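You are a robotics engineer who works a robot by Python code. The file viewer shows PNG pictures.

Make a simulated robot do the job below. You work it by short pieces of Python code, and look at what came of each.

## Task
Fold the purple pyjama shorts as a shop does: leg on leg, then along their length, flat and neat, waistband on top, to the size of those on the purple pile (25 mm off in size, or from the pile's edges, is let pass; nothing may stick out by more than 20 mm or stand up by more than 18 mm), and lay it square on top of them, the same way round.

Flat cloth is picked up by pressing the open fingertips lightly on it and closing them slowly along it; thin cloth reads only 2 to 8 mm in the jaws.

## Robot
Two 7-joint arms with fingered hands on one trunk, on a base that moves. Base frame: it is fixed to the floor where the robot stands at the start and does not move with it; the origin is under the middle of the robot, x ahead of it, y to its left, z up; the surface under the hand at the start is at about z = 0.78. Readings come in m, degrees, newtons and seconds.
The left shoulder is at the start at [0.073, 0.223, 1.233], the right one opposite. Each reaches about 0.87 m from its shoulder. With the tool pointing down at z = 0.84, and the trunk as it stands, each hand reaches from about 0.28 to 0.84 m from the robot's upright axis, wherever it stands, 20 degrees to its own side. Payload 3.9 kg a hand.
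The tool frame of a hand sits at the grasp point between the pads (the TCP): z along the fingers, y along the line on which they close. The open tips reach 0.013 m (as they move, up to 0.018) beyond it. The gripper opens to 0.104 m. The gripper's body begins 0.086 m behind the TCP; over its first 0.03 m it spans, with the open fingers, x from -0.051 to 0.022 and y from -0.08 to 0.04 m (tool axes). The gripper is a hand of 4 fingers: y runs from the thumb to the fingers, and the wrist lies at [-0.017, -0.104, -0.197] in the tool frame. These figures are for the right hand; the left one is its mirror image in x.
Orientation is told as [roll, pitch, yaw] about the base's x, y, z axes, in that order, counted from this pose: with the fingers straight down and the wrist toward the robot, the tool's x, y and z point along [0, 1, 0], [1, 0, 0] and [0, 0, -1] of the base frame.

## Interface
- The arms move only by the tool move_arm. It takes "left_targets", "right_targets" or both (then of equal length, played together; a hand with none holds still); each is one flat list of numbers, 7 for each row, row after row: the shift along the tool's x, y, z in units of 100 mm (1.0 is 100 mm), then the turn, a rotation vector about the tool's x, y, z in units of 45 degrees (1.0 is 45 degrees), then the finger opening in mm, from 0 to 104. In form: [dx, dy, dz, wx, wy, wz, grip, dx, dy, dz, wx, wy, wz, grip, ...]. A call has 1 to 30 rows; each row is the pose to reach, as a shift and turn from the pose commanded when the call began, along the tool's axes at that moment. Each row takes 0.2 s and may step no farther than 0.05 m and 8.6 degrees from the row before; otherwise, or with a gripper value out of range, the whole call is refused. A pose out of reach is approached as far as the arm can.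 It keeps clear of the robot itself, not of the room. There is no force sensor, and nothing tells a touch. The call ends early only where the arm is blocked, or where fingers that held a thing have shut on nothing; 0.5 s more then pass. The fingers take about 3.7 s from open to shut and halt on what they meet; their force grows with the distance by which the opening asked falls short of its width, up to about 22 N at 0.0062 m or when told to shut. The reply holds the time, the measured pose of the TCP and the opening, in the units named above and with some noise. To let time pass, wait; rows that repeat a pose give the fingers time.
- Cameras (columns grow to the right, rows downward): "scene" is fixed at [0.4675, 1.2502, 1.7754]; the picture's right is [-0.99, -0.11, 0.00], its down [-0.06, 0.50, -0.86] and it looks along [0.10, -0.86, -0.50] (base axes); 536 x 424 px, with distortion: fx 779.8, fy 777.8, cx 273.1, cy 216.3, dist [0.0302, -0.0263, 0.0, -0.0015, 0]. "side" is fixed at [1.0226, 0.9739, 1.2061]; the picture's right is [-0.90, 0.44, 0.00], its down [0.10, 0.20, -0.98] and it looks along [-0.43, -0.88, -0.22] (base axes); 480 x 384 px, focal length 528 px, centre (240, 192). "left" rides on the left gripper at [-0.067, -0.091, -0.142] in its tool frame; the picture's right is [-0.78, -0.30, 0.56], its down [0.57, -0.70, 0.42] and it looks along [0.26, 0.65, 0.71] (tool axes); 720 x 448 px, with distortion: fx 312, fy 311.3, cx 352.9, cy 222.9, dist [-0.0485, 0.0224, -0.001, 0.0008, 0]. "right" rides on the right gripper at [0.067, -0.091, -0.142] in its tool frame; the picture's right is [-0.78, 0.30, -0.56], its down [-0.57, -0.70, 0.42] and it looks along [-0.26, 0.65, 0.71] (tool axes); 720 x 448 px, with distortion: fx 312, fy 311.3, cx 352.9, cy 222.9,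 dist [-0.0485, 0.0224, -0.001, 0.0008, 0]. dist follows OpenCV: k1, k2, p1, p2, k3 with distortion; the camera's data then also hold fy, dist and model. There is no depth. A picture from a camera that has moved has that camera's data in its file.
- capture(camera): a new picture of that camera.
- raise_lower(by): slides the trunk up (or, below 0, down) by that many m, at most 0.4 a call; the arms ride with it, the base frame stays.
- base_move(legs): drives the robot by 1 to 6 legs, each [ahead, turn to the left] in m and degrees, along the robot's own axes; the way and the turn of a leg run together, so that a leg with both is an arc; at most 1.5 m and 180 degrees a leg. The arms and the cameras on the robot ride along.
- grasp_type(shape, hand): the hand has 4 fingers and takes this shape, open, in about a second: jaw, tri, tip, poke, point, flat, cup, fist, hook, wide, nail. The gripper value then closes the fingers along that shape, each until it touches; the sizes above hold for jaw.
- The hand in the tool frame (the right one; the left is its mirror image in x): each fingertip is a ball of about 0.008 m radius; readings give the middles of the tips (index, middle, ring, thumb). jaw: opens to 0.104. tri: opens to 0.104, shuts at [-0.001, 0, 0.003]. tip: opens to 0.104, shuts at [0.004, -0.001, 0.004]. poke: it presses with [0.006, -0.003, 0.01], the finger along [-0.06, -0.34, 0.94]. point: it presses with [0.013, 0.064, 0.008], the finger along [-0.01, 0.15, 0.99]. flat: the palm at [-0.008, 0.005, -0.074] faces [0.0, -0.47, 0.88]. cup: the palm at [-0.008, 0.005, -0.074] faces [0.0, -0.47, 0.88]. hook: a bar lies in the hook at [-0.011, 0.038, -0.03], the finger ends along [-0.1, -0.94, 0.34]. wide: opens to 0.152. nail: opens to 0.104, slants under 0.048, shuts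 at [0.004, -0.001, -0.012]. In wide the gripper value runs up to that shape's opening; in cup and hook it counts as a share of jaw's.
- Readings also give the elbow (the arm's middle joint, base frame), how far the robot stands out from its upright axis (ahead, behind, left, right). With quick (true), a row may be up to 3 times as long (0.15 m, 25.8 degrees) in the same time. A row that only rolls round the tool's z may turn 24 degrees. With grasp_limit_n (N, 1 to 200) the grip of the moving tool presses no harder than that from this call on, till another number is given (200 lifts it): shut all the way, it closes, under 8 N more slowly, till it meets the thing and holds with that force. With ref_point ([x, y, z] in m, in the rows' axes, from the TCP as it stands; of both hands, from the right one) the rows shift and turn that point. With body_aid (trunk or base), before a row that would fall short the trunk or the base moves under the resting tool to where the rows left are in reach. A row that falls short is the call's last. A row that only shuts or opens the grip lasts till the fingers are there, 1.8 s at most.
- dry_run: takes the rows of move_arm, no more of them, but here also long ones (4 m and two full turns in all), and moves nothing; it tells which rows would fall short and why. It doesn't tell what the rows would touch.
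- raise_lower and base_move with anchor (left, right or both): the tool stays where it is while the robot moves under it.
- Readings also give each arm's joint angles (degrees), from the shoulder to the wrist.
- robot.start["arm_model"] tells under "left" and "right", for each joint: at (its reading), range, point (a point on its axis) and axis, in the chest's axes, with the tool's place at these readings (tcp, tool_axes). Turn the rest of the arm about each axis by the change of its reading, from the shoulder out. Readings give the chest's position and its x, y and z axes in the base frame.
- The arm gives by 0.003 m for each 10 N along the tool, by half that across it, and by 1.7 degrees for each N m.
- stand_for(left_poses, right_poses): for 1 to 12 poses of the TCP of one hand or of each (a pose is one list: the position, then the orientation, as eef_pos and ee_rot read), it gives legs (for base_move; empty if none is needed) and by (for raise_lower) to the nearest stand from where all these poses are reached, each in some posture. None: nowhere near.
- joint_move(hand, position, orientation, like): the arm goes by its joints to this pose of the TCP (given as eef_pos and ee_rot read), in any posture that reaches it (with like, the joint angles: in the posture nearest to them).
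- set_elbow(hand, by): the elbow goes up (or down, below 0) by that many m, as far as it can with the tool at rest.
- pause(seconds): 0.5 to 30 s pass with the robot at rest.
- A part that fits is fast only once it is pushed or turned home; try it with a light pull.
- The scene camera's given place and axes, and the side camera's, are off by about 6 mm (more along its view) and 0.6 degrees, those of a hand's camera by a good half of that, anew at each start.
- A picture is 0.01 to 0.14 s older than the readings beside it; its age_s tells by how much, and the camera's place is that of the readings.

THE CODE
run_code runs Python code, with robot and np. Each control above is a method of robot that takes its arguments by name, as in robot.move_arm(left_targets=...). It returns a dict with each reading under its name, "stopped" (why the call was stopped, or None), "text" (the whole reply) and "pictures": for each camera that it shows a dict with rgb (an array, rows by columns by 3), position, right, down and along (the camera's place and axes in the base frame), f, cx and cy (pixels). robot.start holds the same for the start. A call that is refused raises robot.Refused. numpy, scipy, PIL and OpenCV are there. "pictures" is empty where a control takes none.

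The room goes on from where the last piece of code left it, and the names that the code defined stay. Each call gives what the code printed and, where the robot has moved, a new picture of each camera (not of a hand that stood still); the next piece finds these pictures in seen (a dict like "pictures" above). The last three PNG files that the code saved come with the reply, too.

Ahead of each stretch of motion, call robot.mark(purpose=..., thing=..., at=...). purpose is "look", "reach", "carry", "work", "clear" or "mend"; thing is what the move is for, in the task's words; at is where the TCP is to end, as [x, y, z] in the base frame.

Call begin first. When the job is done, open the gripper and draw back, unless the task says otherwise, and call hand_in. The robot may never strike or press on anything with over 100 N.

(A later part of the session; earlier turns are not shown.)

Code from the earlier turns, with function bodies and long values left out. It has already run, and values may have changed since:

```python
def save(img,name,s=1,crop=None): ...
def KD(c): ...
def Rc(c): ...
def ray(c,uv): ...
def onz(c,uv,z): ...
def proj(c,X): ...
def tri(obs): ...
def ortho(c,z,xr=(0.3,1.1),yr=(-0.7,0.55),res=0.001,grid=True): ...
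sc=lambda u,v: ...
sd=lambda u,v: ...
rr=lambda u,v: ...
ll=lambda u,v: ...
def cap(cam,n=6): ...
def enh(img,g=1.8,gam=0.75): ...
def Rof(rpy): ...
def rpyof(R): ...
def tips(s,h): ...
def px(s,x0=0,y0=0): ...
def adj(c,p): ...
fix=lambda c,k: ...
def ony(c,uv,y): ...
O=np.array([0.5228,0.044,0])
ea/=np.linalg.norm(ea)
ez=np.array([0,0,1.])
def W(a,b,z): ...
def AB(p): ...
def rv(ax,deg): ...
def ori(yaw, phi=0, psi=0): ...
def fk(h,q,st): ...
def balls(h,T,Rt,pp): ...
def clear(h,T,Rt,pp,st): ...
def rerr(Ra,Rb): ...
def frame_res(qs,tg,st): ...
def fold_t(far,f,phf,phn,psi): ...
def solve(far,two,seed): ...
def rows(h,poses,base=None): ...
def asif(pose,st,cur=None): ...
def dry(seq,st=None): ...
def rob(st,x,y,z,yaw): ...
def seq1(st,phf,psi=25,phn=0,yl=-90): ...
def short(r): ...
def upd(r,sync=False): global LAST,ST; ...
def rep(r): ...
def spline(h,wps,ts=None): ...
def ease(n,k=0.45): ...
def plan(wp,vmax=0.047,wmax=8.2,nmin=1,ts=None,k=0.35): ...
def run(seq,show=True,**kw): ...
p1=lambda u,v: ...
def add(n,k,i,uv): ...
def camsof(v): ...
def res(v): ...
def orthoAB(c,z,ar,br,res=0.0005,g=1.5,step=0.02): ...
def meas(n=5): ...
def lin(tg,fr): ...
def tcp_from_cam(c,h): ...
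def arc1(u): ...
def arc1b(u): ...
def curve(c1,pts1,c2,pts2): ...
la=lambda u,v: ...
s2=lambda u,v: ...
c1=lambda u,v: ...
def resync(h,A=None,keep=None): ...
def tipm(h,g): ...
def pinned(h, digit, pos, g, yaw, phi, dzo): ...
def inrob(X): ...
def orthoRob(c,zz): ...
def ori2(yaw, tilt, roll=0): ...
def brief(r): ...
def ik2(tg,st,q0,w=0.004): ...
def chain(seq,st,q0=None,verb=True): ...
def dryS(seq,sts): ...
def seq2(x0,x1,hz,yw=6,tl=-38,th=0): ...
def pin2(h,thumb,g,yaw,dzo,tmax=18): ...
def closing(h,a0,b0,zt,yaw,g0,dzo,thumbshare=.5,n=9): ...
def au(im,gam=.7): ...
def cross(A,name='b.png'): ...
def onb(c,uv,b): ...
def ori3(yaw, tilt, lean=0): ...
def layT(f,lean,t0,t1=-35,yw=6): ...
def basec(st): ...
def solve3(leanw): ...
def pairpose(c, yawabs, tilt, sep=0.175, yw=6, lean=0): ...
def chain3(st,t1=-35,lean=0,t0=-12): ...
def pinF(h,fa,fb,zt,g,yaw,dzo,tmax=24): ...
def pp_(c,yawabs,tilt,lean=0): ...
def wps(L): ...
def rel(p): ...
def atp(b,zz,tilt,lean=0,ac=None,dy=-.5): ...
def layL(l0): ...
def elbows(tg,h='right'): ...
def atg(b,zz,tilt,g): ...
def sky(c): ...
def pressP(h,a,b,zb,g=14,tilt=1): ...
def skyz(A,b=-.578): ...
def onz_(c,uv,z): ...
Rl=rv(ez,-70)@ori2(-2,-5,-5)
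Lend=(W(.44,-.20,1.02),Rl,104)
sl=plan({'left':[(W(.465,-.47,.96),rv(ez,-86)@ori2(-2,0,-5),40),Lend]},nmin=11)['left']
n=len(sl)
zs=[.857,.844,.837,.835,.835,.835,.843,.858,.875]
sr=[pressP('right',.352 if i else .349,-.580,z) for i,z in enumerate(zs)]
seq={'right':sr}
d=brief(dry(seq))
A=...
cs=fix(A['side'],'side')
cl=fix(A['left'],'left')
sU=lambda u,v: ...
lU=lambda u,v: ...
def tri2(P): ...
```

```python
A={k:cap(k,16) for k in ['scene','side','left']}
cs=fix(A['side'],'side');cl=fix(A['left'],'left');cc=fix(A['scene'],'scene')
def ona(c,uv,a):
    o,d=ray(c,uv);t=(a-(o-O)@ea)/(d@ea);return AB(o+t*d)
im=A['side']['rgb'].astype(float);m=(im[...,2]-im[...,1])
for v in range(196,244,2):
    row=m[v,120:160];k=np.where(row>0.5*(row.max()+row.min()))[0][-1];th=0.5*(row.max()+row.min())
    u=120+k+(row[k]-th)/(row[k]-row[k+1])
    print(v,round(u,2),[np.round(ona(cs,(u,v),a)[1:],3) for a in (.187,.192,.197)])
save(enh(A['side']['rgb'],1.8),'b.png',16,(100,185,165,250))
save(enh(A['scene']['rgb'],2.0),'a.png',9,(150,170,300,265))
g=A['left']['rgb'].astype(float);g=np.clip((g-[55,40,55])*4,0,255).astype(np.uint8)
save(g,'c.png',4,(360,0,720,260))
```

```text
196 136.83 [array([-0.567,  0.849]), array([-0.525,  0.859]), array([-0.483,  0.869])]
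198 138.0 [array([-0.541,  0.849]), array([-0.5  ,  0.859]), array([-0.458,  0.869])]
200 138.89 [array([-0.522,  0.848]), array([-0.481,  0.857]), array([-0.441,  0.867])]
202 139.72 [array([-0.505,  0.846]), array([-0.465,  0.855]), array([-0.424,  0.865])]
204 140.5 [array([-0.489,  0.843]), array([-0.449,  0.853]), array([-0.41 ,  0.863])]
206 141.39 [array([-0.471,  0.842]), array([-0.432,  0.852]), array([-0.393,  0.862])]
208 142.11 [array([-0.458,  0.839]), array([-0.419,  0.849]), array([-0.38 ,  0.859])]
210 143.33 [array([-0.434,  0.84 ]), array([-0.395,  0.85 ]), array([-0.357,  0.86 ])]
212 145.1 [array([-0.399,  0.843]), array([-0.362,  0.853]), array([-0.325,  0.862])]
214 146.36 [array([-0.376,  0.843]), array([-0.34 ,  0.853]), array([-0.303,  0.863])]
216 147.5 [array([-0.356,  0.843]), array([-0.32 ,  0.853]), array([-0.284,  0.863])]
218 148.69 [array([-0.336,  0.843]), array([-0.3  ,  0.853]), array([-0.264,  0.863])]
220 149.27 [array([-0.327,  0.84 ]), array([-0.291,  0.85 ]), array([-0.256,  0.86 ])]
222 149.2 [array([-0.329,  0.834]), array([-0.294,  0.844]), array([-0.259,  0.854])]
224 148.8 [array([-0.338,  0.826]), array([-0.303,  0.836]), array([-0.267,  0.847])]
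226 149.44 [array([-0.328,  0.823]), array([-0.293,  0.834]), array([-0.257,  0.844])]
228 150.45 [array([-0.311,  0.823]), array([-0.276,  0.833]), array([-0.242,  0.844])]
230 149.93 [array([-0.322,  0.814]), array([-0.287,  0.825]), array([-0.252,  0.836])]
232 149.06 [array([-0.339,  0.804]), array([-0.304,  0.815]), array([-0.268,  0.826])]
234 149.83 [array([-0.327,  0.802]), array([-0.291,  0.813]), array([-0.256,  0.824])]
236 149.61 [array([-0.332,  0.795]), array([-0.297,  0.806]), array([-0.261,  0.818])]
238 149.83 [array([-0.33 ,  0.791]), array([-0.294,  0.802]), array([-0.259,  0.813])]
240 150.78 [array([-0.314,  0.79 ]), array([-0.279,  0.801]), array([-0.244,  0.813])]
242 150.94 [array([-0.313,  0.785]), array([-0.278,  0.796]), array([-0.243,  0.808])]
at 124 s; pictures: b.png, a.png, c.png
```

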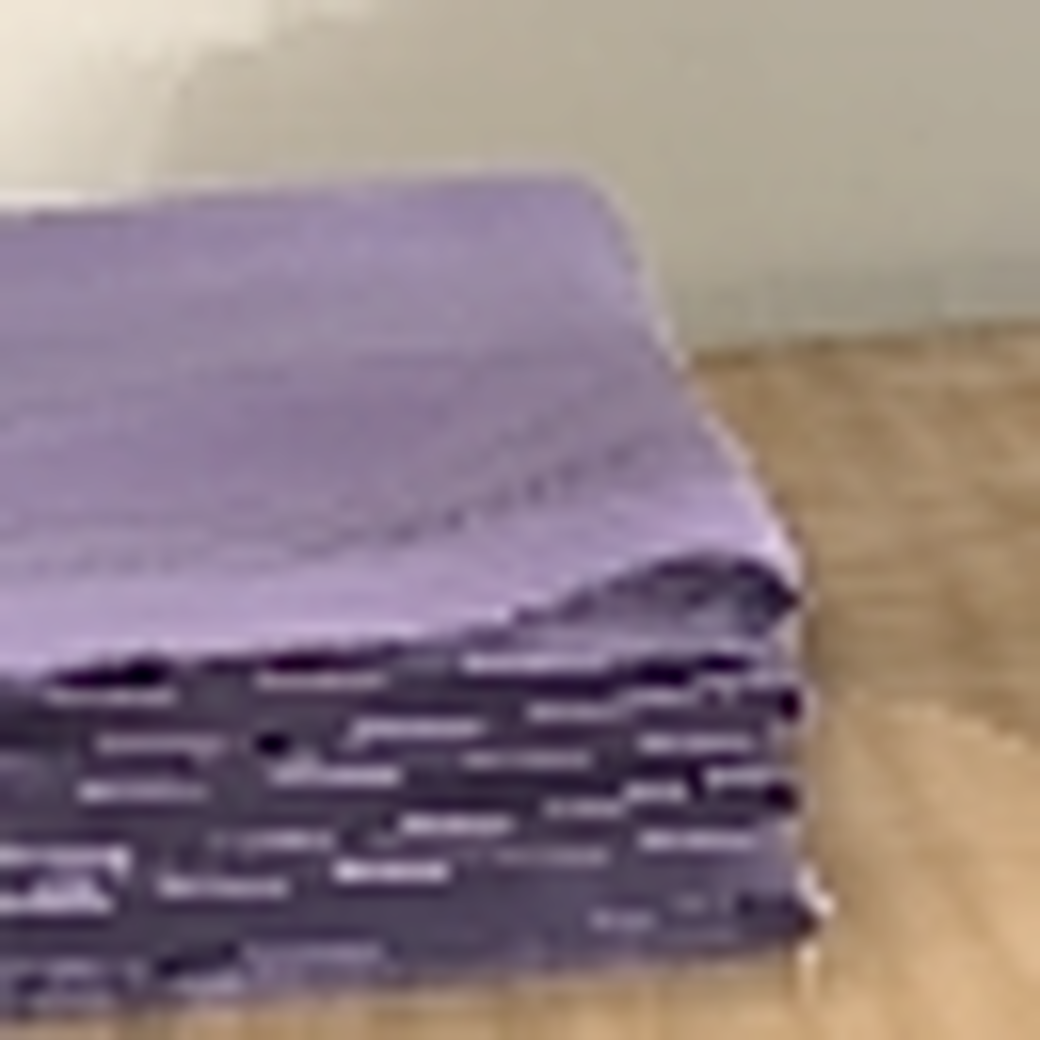

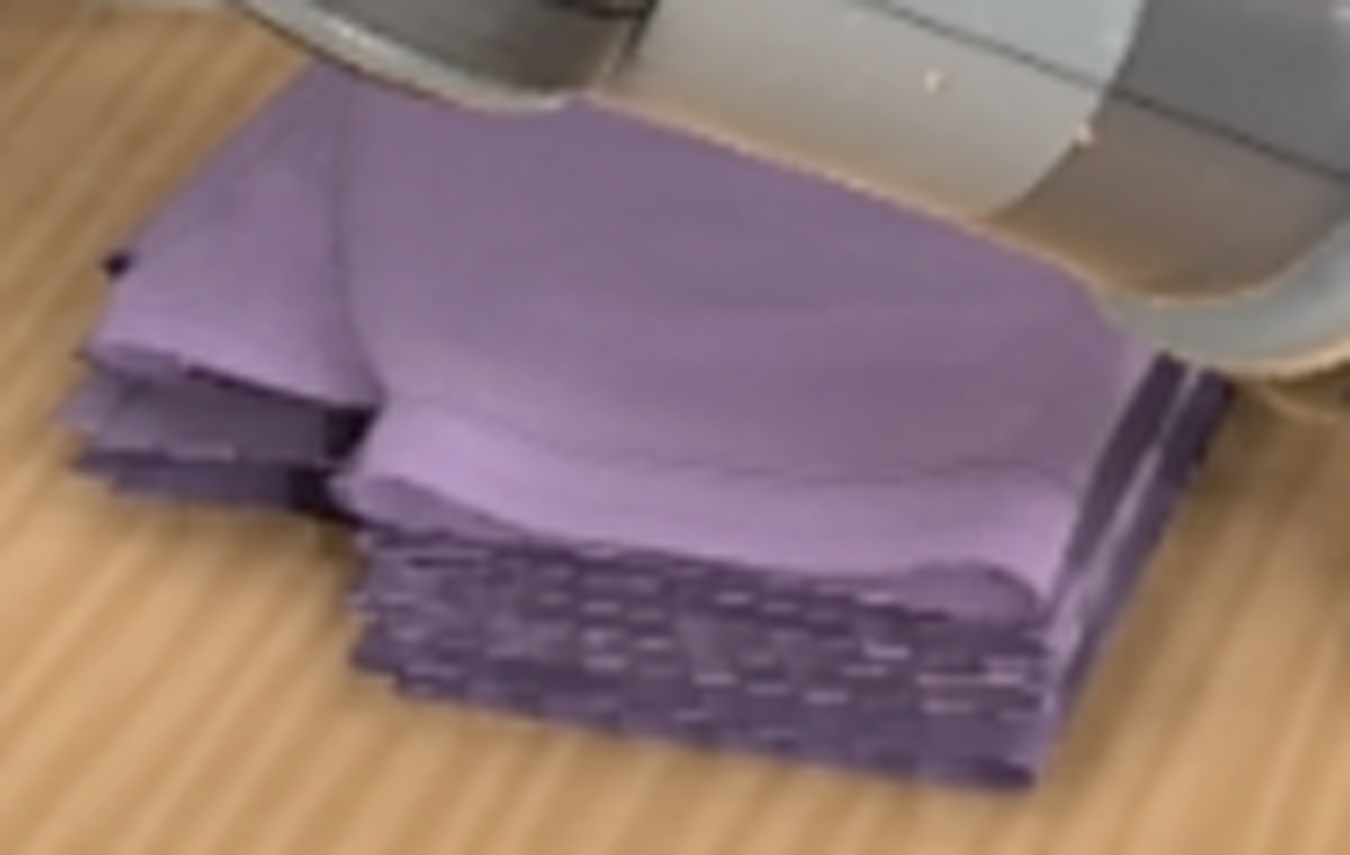

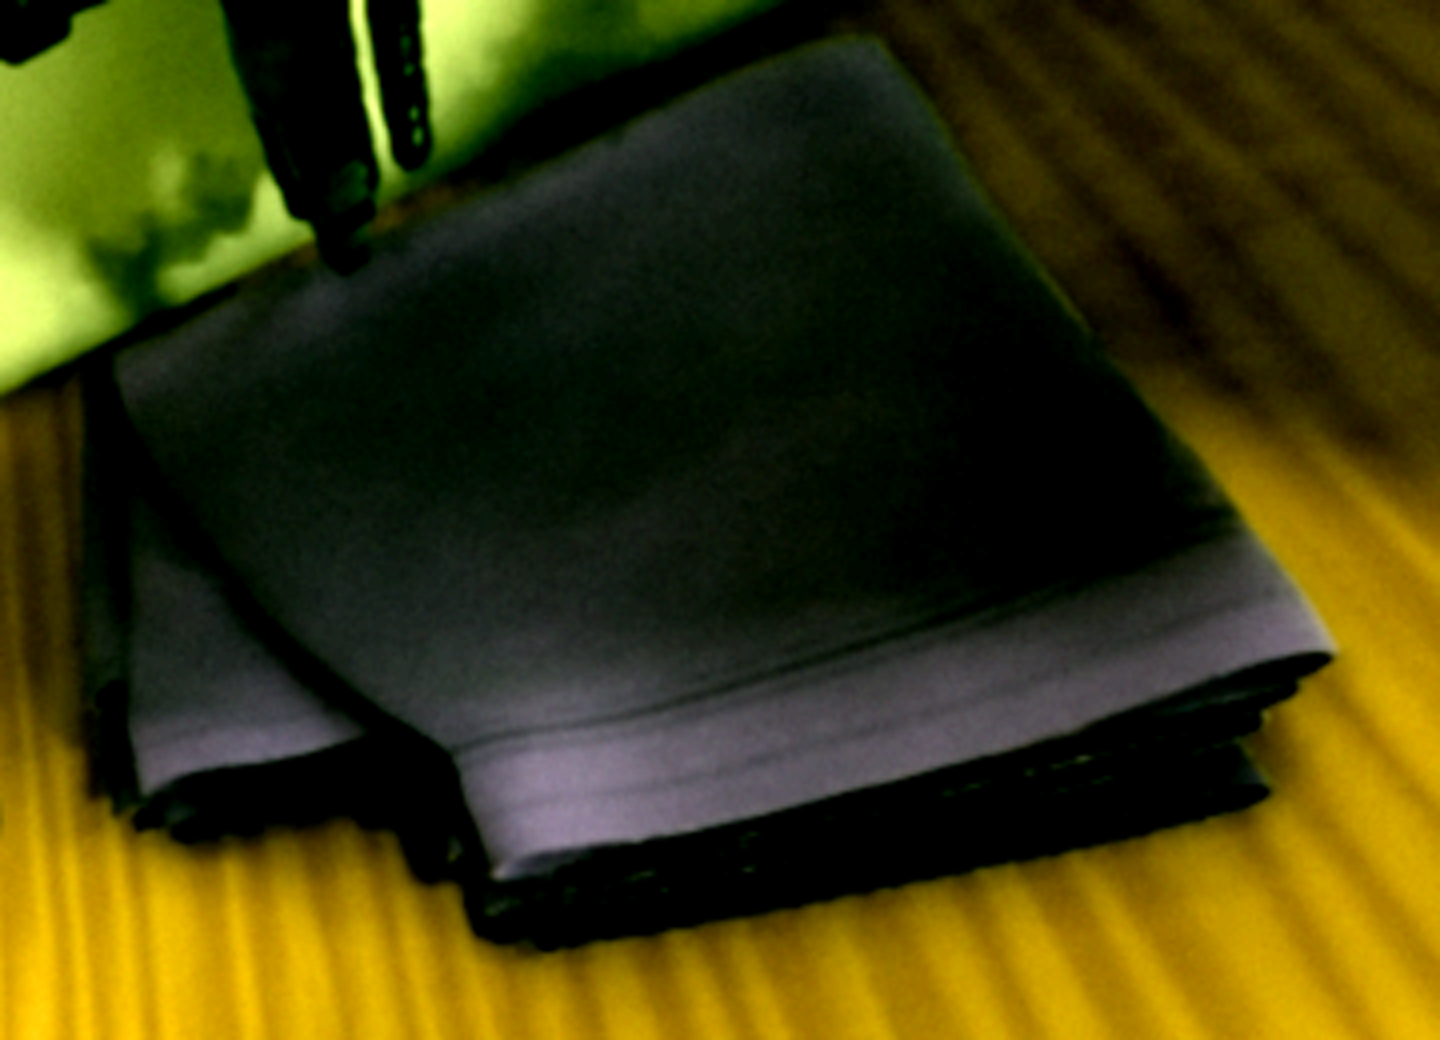

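```python
for nm,(u,v) in dict(mid=(50,575),q=(400,540),near=(650,440)).items(): print(nm,np.round(onb(cs,(100+u/16-.5,185+v/16-.5),-.362),3))
qn=[np.array(LAST['left_joint angles'],float),np.array(LAST['right_joint angles'],float)]
def pressY(a,b,zb,yaw=-91.5,g=14,tilt=1):
    R=rv(ez,yaw)@ori2(2,tilt,5);T=tipm('right',g)
    return (W(a,b,zb+.008)-R@T[2],R,g)
for a,b,yw in [(.352,-.365,-91.5),(.215,-.365,-91.5),(.213,-.366,-75),(.212,-.367,-60)]:
    P=pressY(a,b,.833,yw);T=tipm('right',14)
    print(a,b,yw,[np.round(AB(P[0]+P[1]@t),3).tolist() for t in T])
    print('  ',elbows({'right':P}))
for (a,b,z,yw,tl) in [(.45,-.08,1.04,-55,0),(.44,-.05,1.04,-45,5),(.42,-.02,1.04,-30,5),(.46,-.08,1.06,-60,10)]:
    R=rv(ez,yw)@ori2(-2,tl,-5)
    s=plan({'left':[(W(a,b,z),R,104)]})
    print(a,b,z,len(s['left']),brief(dry(s)))
```

```text
mid [ 0.301 -0.362  0.839]
q [ 0.246 -0.362  0.84 ]
near [ 0.205 -0.362  0.854]
0.352 -0.365 -91.5 [[0.363, -0.335, 0.843], [0.372, -0.365, 0.843], [0.352, -0.365, 0.841]]
   [([0.499, -0.352, 1.144], np.float64(-0.396)), ([0.499, -0.348, 1.15], np.float64(-0.391)), ([0.499, -0.342, 1.154], np.float64(-0.386)), ([0.499, -0.337, 1.159], np.float64(-0.381)), ([0.499, -0.332, 1.162], np.float64(-0.376))]
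0.215 -0.365 -91.5 [[0.226, -0.335, 0.843], [0.235, -0.365, 0.843], [0.215, -0.365, 0.841]]
   [([0.46, -0.436, 1.212], np.float64(-0.484)), ([0.46, -0.421, 1.229], np.float64(-0.469)), ([0.46, -0.404, 1.244], np.float64(-0.453)), ([0.459, -0.387, 1.257], np.float64(-0.436)), ([0.458, -0.369, 1.269], np.float64(-0.418))]
0.213 -0.366 -75 [[0.215, -0.334, 0.843], [0.232, -0.36, 0.843], [0.213, -0.366, 0.841]]
   [([0.445, -0.463, 1.213], np.float64(-0.513)), ([0.445, -0.448, 1.232], np.float64(-0.498)), ([0.446, -0.432, 1.249], np.float64(-0.482)), ([0.445, -0.414, 1.265], np.float64(-0.464)), ([0.444, -0.394, 1.279], np.float64(-0.445))]
0.212 -0.367 -60 [[0.205, -0.336, 0.843], [0.229, -0.356, 0.843], [0.212, -0.367, 0.841]]
   [([0.426, -0.489, 1.211], np.float64(-0.541)), ([0.428, -0.475, 1.231], np.float64(-0.527)), ([0.429, -0.46, 1.249], np.float64(-0.512)), ([0.43, -0.443, 1.265], np.float64(-0.495)), ([0.43, -0.425, 1.28], np.float64(-0.477))]
0.45 -0.08 1.04 4 ok
0.44 -0.05 1.04 5 l row 4, 5 (row 4: joint 2 at its end (1 is at the shoulder); short by 0.02 m and 3.0 degrees
0.42 -0.02 1.04 7 l row 4, 5, 6, 7 (row 4: joint 2 at its end (1 is at the shoulder); short by 0.013 m and 3.0 degrees
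0.46 -0.08 1.06 4 ok
at 124 s; pictures: scene, side
```

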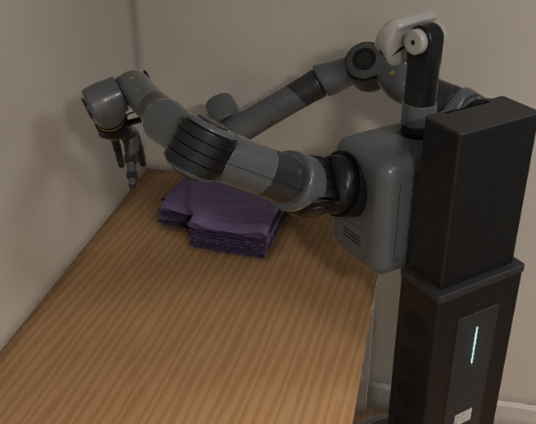

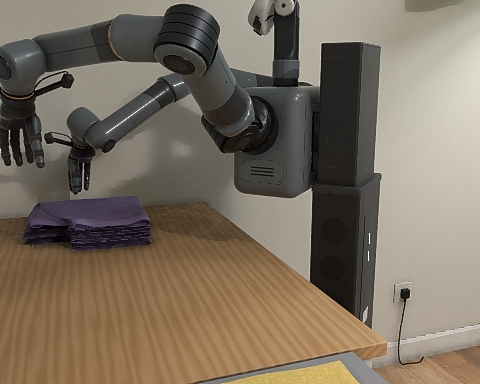

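```python
sr=plan({'right':[pressY(.352,-.47,.882),pressY(.352,-.375,.872),pressY(.352,-.365,.852)]},nmin=7)['right']
sr+=[pressY(.352,-.365,z) for z in (.841,.835,.833)]
sl=plan({'left':[(W(.45,-.08,1.04),rv(ez,-55)@ori2(-2,0,-5),104)]},nmin=5)['left']
while len(sl)<len(sr): sl.append(sl[-1])
for p in sr: print(np.round(AB(p[0]),3))
seq={'left':sl,'right':sr}
d=brief(dry(seq));print(d)
if d=='ok':
    robot.mark(purpose='work',thing='purple pyjama shorts: pat the waistband flat',at=[float(x) for x in sr[-1][0]])
    r=run(seq)
    A={k:cap(k) for k in ['scene','side','left','right']}
    save(enh(A['side']['rgb'],1.6),'b.png',8,(10,170,170,265))
```

```text
[ 0.362 -0.542  0.89 ]
[ 0.362 -0.512  0.893]
[ 0.362 -0.473  0.894]
[ 0.362 -0.427  0.894]
[ 0.362 -0.384  0.89 ]
[ 0.362 -0.36   0.884]
[ 0.362 -0.35   0.864]
[ 0.362 -0.35   0.853]
[ 0.362 -0.35   0.847]
[ 0.362 -0.35   0.845]
r row 5, 6, 7, 8, 9, 10 (row 5: the arm would meet the robot's body; short by 0.011 m and 0.0 degrees
at 124 s; pictures: scene, side
```

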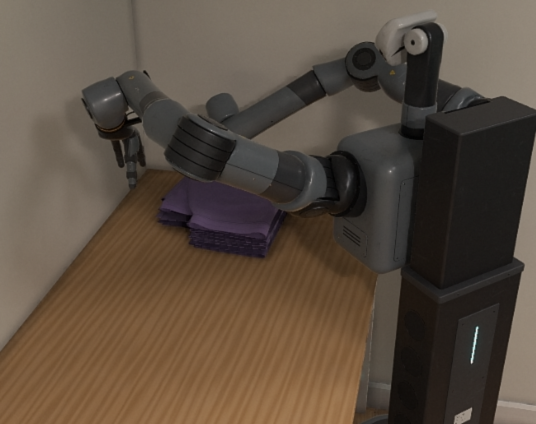

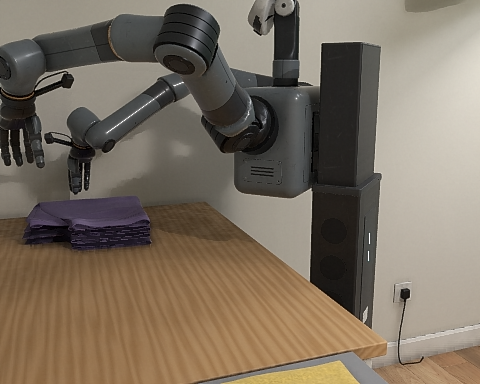

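```python
def outer(yw,a=.352,b=-.365):
    sr=plan({'right':[pressY(a,-.47,.882,(-91.5+yw)/2-2),pressY(a,b-.01,.872,yw),pressY(a,b,.852,yw)]},nmin=7)['right']
    sr+=[pressY(a,b,z,yw) for z in (.841,.835,.833)]
    return sr
sl0=plan({'left':[(W(.45,-.08,1.04),rv(ez,-55)@ori2(-2,0,-5),104)]},nmin=5)['left']
for yw in (-70,-60,-50,-40):
    sr=outer(yw,.355,-.366);sl=sl0+[sl0[-1]]*(len(sr)-len(sl0))
    nx=[pressY(.355,-.366,.845,yw),pressY(.35,-.366,.862,yw),pressY(.32,-.366,.872,yw),pressY(.28,-.366,.874,yw),pressY(.24,-.366,.872,yw),pressY(.215,-.366,.862,yw),pressY(.212,-.366,.833,yw)]
    print(yw,len(sr),brief(dry({'left':sl+[sl[-1]]*7,'right':sr+nx})),'|',brief(dry({'right':sr+nx})))
    P=nx[-1];print('  ',[e[1] for e in elbows({'right':P})],[np.round(AB(P[0]+P[1]@t),3).tolist() for t in tipm('right',14)])
```

```text
-70 10 ok | ok
   [np.float64(-0.522), np.float64(-0.508), np.float64(-0.491), np.float64(-0.474), np.float64(-0.455)] [[0.211, -0.334, 0.843], [0.23, -0.359, 0.843], [0.212, -0.366, 0.841]]
-60 12 ok | ok
   [np.float64(-0.54), np.float64(-0.527), np.float64(-0.511), np.float64(-0.495), np.float64(-0.476)] [[0.205, -0.335, 0.843], [0.229, -0.355, 0.843], [0.212, -0.366, 0.841]]
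-50 13 ok | ok
   [np.float64(-0.559), np.float64(-0.546), np.float64(-0.532), np.float64(-0.517), np.float64(-0.5)] [[0.2, -0.336, 0.843], [0.227, -0.353, 0.843], [0.212, -0.366, 0.841]]
-40 15 ok | ok
   [np.float64(-0.578), np.float64(-0.566), np.float64(-0.554), np.float64(-0.54), np.float64(-0.525)] [[0.195, -0.339, 0.843], [0.224, -0.35, 0.843], [0.212, -0.366, 0.841]]
at 124 s; pictures: scene, side
```

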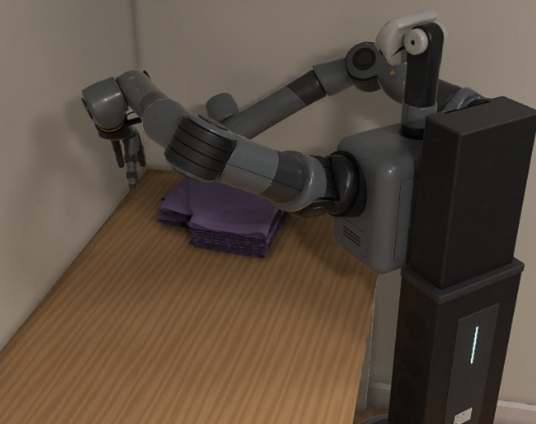

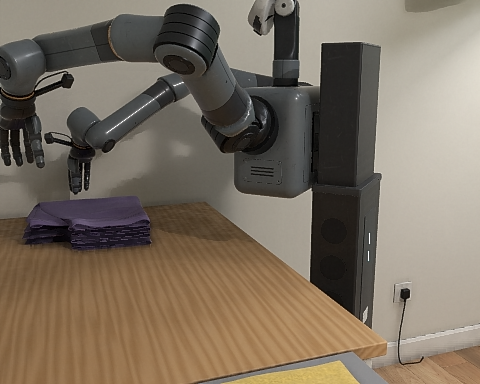

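```python
YW=-66
sr=outer(YW,.356,-.366);sl=sl0+[sl0[-1]]*(len(sr)-len(sl0))
seq={'left':sl,'right':sr}
d=brief(dry(seq));print(d,len(sr))
if d=='ok':
    robot.mark(purpose='work',thing='purple pyjama shorts: pat the waistband flat',at=[float(x) for x in sr[-1][0]])
    r=run(seq)
    A={k:cap(k) for k in ['scene','side','left','right']}
    save(enh(A['side']['rgb'],1.6),'b.png',8,(10,170,170,265))
```

```text
ok 10
t 127.2 stopped None ST [  0.326  -0.113 -52.488   1.095] [0.54, 0.24, 0.62, 0.3]
left [ 0.959  -0.0952  1.0392] ab [ 0.4509 -0.0797  1.0392] err mm [ 0.9  0.2 -0.8] deg [-0.2  0.3  0.1] gap 0.104 elb [0.644, 0.1921, 1.2391] [70.0, 144.2, -70.4, 117.6, 138.4, -57.1, -24.1]
right [ 0.8313 -0.3484  0.8488] ab [ 0.3581 -0.3477  0.8488] err mm [-0.8  0.2  3.4] deg [-0.3 -0.1  0.2] gap 0.0137 elb [0.477, -0.429, 1.147] [105.9, -3.0, -96.5, 78.3, 68.6, -81.6, 128.8]
{"left joints allow a turn about the tool's z of": [90.0, -20.0], "right joints allow a turn about the tool's z of": [0.0, -100.0]}
at 127 s; pictures: scene, right, left, side, b.png
```

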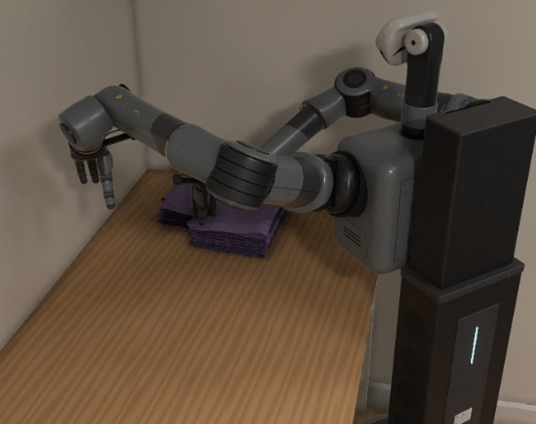

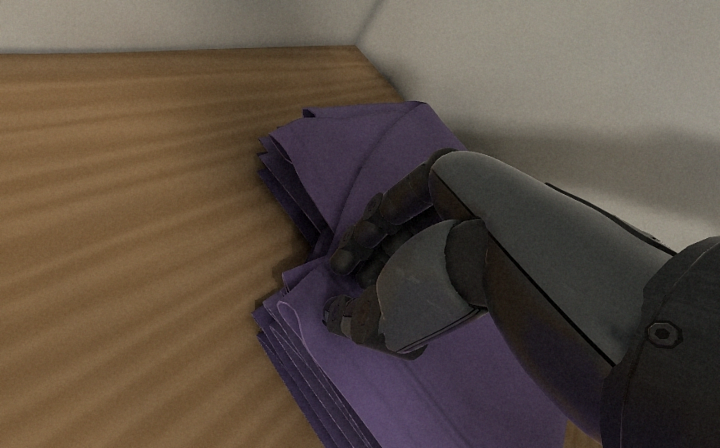

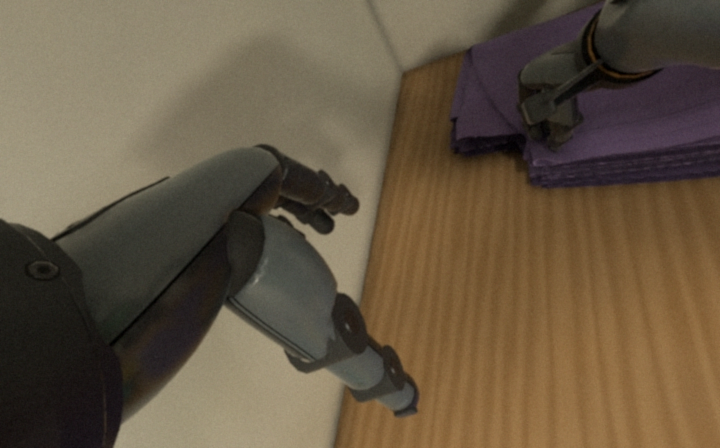

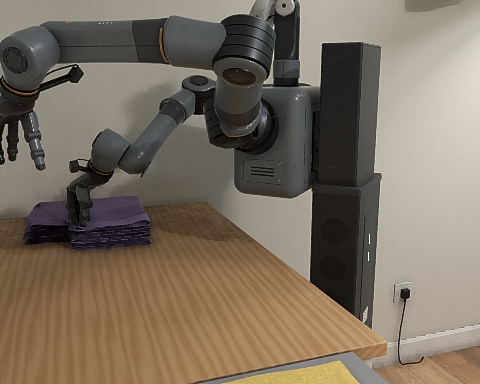

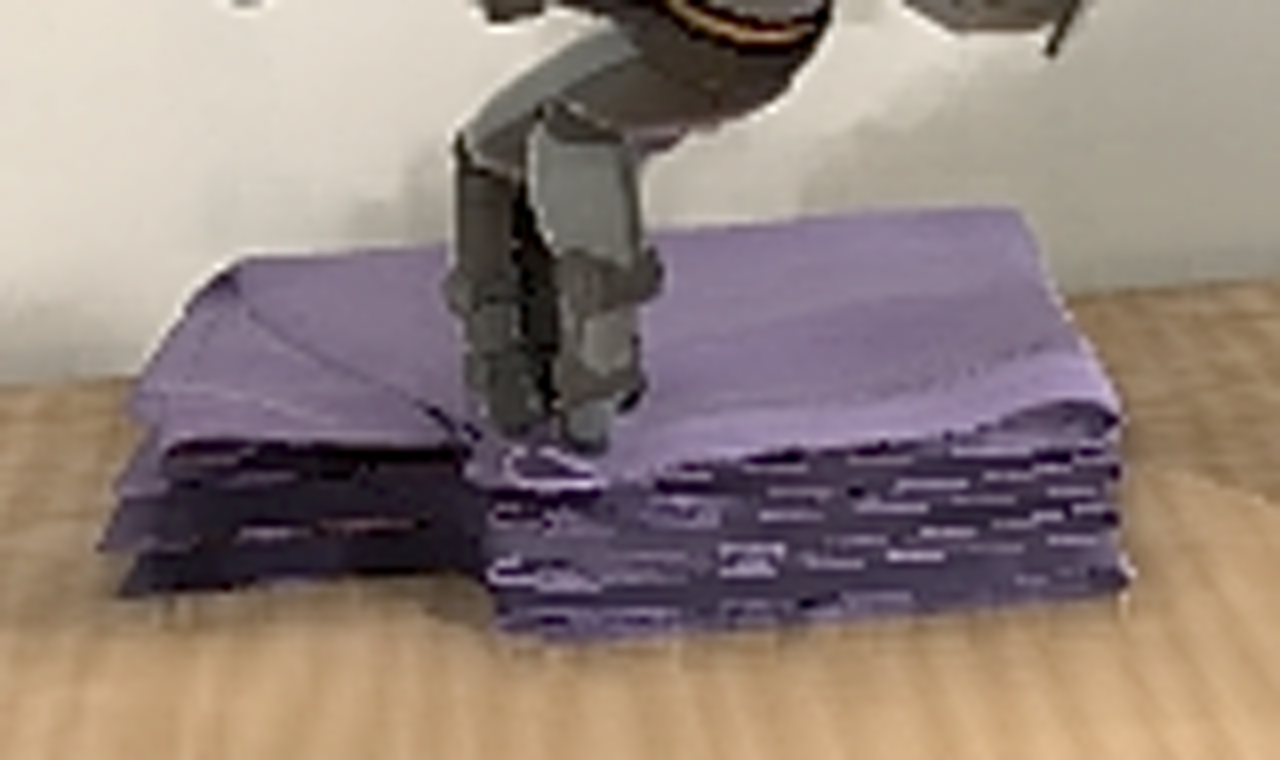

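```python
sr=[pressY(.356,-.366,.845,YW),pressY(.352,-.366,.864,YW),pressY(.325,-.366,.875,YW),pressY(.282,-.366,.878,YW),pressY(.240,-.366,.876,YW),pressY(.216,-.366,.868,YW),pressY(.212,-.366,.853,YW),pressY(.212,-.366,.841,YW),pressY(.212,-.366,.835,YW),pressY(.212,-.366,.833,YW)]
seq={'right':sr}
d=brief(dry(seq));print(d,len(sr))
if d=='ok':
    robot.mark(purpose='work',thing='purple pyjama shorts: pat the waistband flat',at=[float(x) for x in sr[-1][0]])
    r=run(seq)
    A={k:cap(k) for k in ['scene','side','left','right']}
    save(enh(A['side']['rgb'],1.6),'b.png',8,(10,170,170,265))
```

```text
ok 10
t 129.5 stopped None ST [  0.327  -0.113 -52.492   1.095] [0.45, 0.24, 0.62, 0.29]
left [ 0.9594 -0.0953  1.0387] ab [ 0.4513 -0.0798  1.0387] err mm [ 1.3  0.1 -1.3] deg [-0.2  0.3  0.1] gap 0.104 elb [0.6437, 0.1919, 1.2398] [70.0, 144.2, -70.6, 117.6, 138.4, -56.9, -24.2]
right [ 0.6885 -0.3303  0.8483] ab [ 0.2142 -0.3488  0.8483] err mm [-0.9 -0.9  2.9] deg [-0.2 -0.1  0.2] gap 0.0144 elb [0.43, -0.4982, 1.18] [106.0, 14.6, -97.0, 117.5, 65.0, -90.0, 148.8]
{"right joints allow a turn about the tool's z of": [40.0, -200.0]}
at 130 s; pictures: scene, right, side, b.png
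```

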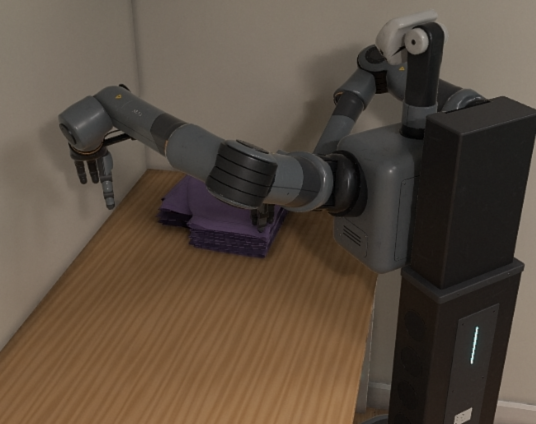

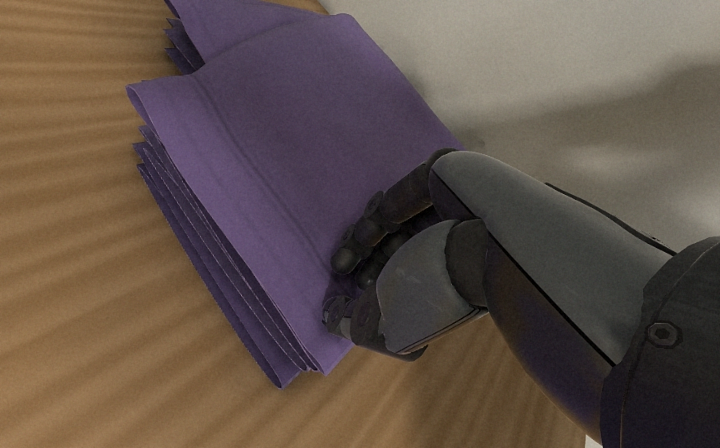

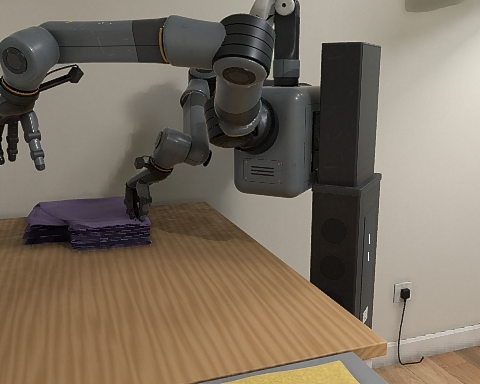

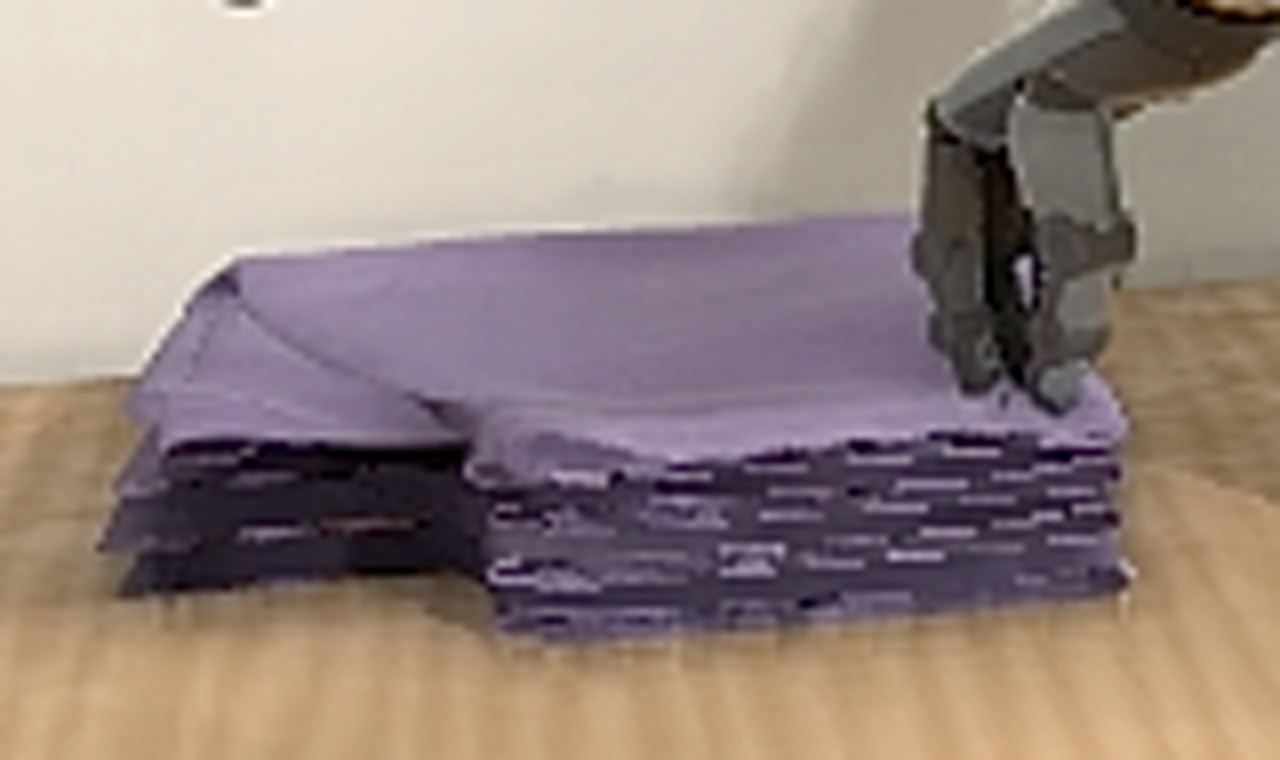

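```python
best=None
for (a,b,z,yw,tl) in [(.20,-.28,1.03,-60,8),(.21,-.31,1.03,-64,5),(.21,-.35,1.03,-66,3)]:
    R=rv(ez,yw)@ori2(2,tl,5)
    w1=pressY(.212,-.366,.868,YW)
    s=plan({'right':[w1,(W(a,b,z),R,104)]},nmin=9)
    d=brief(dry(s));qn=[np.array(LAST['left_joint angles'],float),np.array(LAST['right_joint angles'],float)]
    el=[e[1] for e in elbows({'right':s['right'][-1]})]
    print(a,b,z,len(s['right']),d,el)
    if d=='ok' and min(el[1:])>-.6 and best is None: best=s
if best:
    for p in best['right']: print(np.round(AB(p[0]),3),round(p[2]))
    robot.mark(purpose='clear',thing='purple pyjama shorts',at=[float(x) for x in best['right'][-1][0]])
    r=run(best)
    A={k:cap(k,10) for k in ['scene','side','left','right']}
    print(skyz(A))
    save(enh(A['side']['rgb'],1.6),'b.png',8,(10,170,170,265))
    save(enh(A['right']['rgb'],1.6),'c.png',2)
```

```text
0.2 -0.28 1.03 9 r row 9 (row 9: the arm would meet the robot's body; short by 0.005 m and 0.0 degrees [np.float64(-0.517), np.float64(-0.513), np.float64(-0.508), np.float64(-0.501), np.float64(-0.493)]
0.21 -0.31 1.03 9 ok [np.float64(-0.537), np.float64(-0.533), np.float64(-0.527), np.float64(-0.52), np.float64(-0.512)]
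0.21 -0.35 1.03 9 ok [np.float64(-0.566), np.float64(-0.562), np.float64(-0.556), np.float64(-0.549), np.float64(-0.54)]
[ 0.215 -0.348  0.86 ] 14
[ 0.215 -0.348  0.877] 14
[ 0.215 -0.347  0.899] 16
[ 0.214 -0.344  0.925] 23
[ 0.214 -0.338  0.953] 37
[ 0.213 -0.331  0.978] 55
[ 0.212 -0.323  1.   ] 73
[ 0.211 -0.316  1.017] 89
[ 0.21 -0.31  1.03] 104
t 131.8 stopped None ST [  0.327  -0.114 -52.492   1.095] [0.45, 0.24, 0.62, 0.29]
left [ 0.9603 -0.096   1.0381] ab [ 0.4523 -0.0803  1.0381] err mm [ 2.2 -0.6 -1.9] deg [-0.2  0.3  0.1] gap 0.104 elb [0.6437, 0.1919, 1.2398] [70.0, 144.2, -70.6, 117.6, 138.4, -56.9, -24.2]
right [ 0.6887 -0.2915  1.029 ] ab [ 0.2092 -0.3103  1.029 ] err mm [-0.8 -0.2 -1. ] deg [-0.1  0.1 -0. ] gap 0.0828 elb [0.4059, -0.465, 1.279] [123.3, 20.1, -77.3, 117.0, 86.1, -100.0, 139.5]
{"right joints allow a turn about the tool's z of": [40.0, -250.0]}
0.46:848 0.45:850 0.44:849 0.43:850 0.42:850 0.40:849 0.39:850 0.38:851 0.37:850 0.36:850 0.35:850 0.34:850 0.33:849 0.32:849 0.30:848 0.29:848 0.28:848 0.27:849 0.26:850 0.25:850 0.24:849 0.22:849 0.21:849 0.20:849 0.19:846
at 133 s; pictures: scene, right, side, b.png, c.png
```

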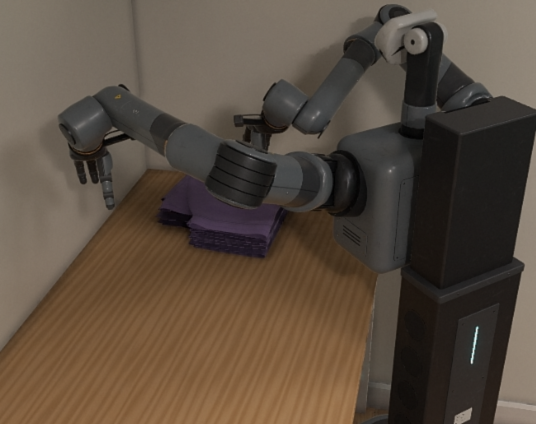

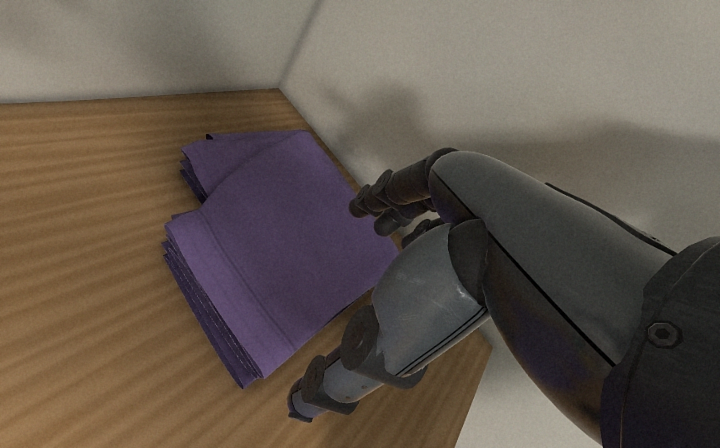

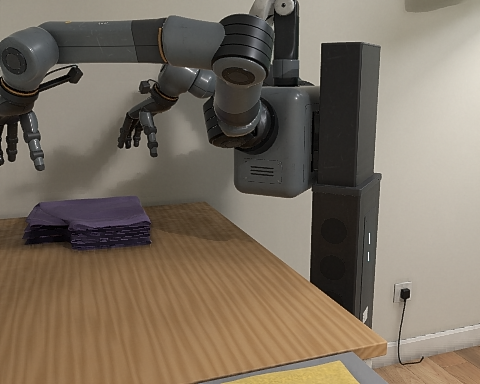

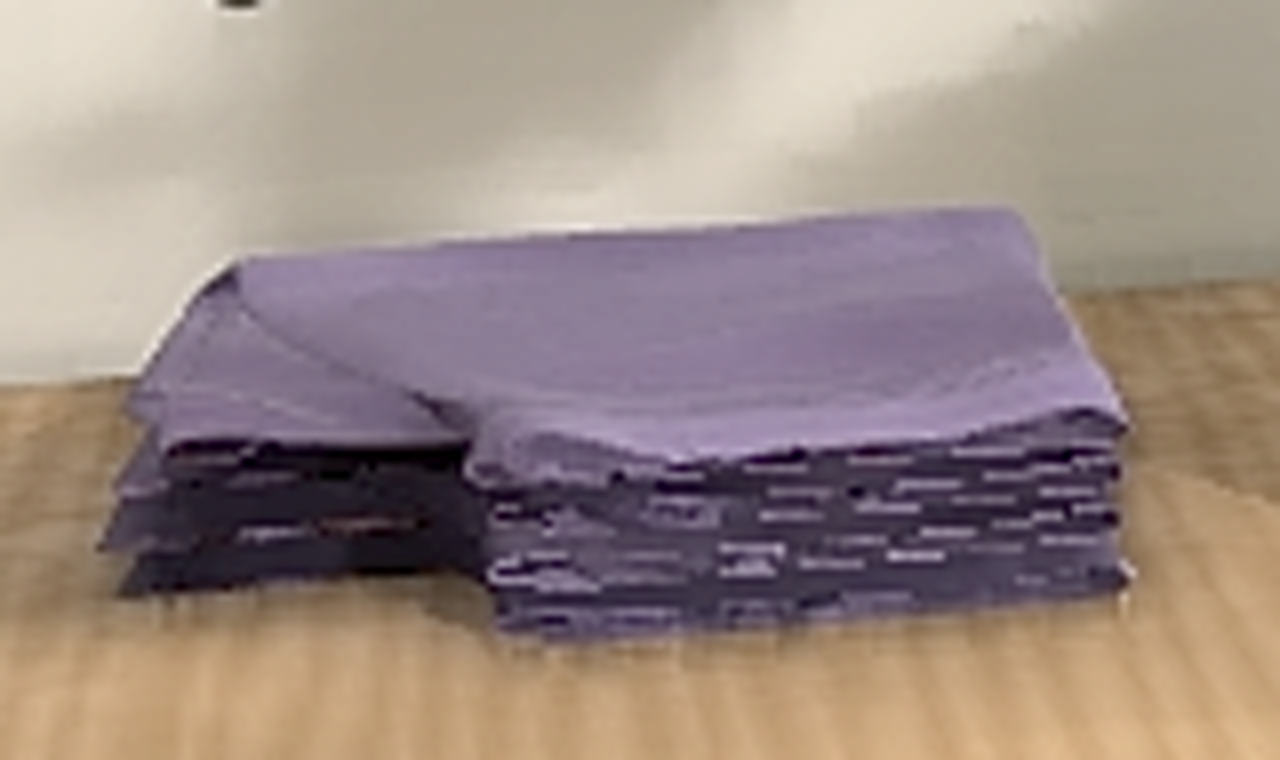

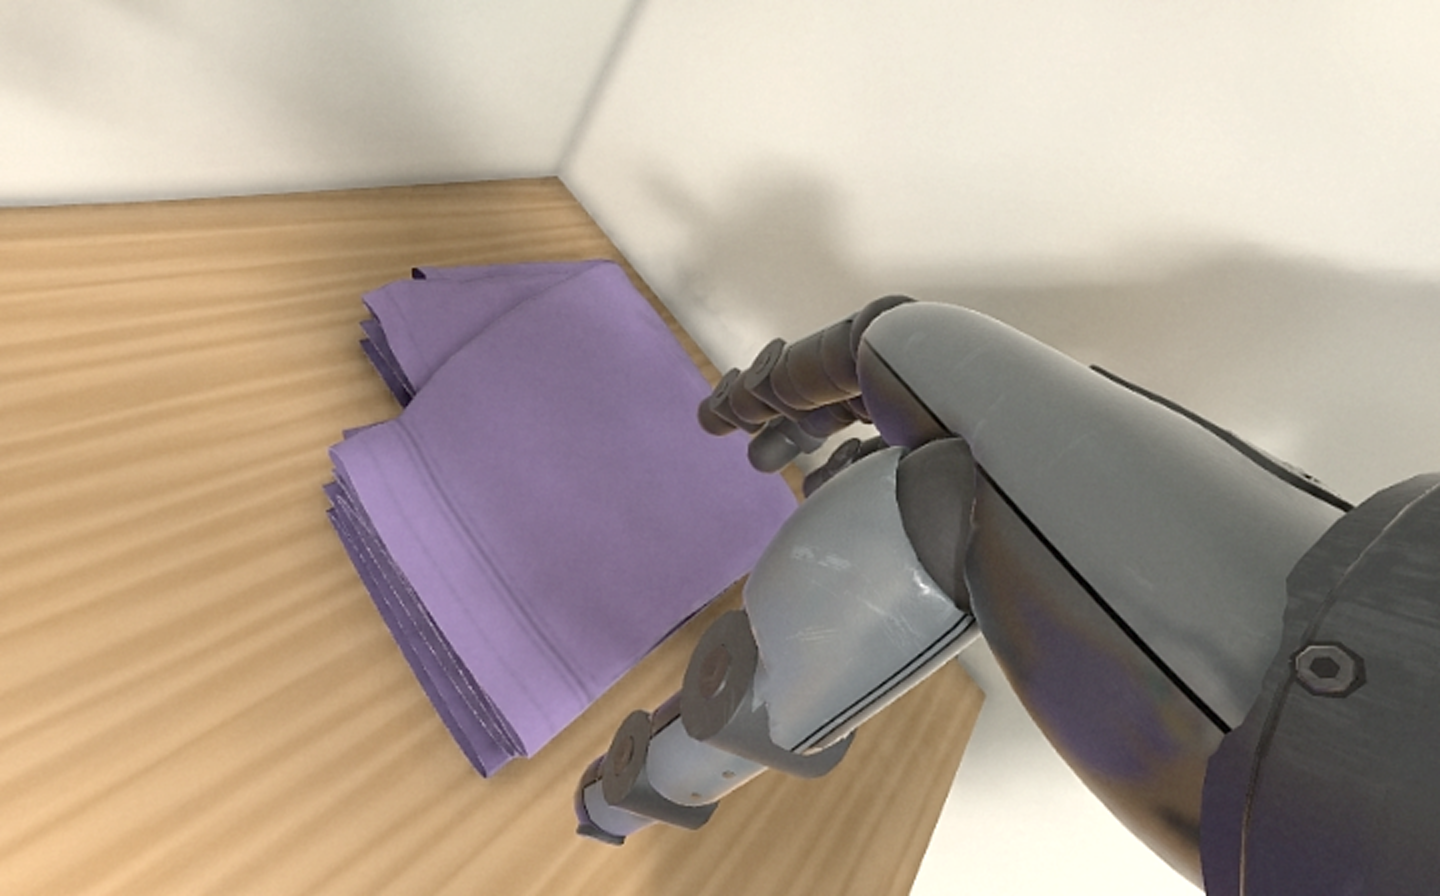

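```python
save(enh(A['right']['rgb'],1.8),'c.png',8,(150,115,330,260))
save(enh(A['left']['rgb'],1.8),'a.png',7,(430,30,620,200))
save(enh(A['scene']['rgb'],2.0),'b.png',10,(150,170,290,265))
```

```text
at 133 s; pictures: c.png, a.png, b.png
```

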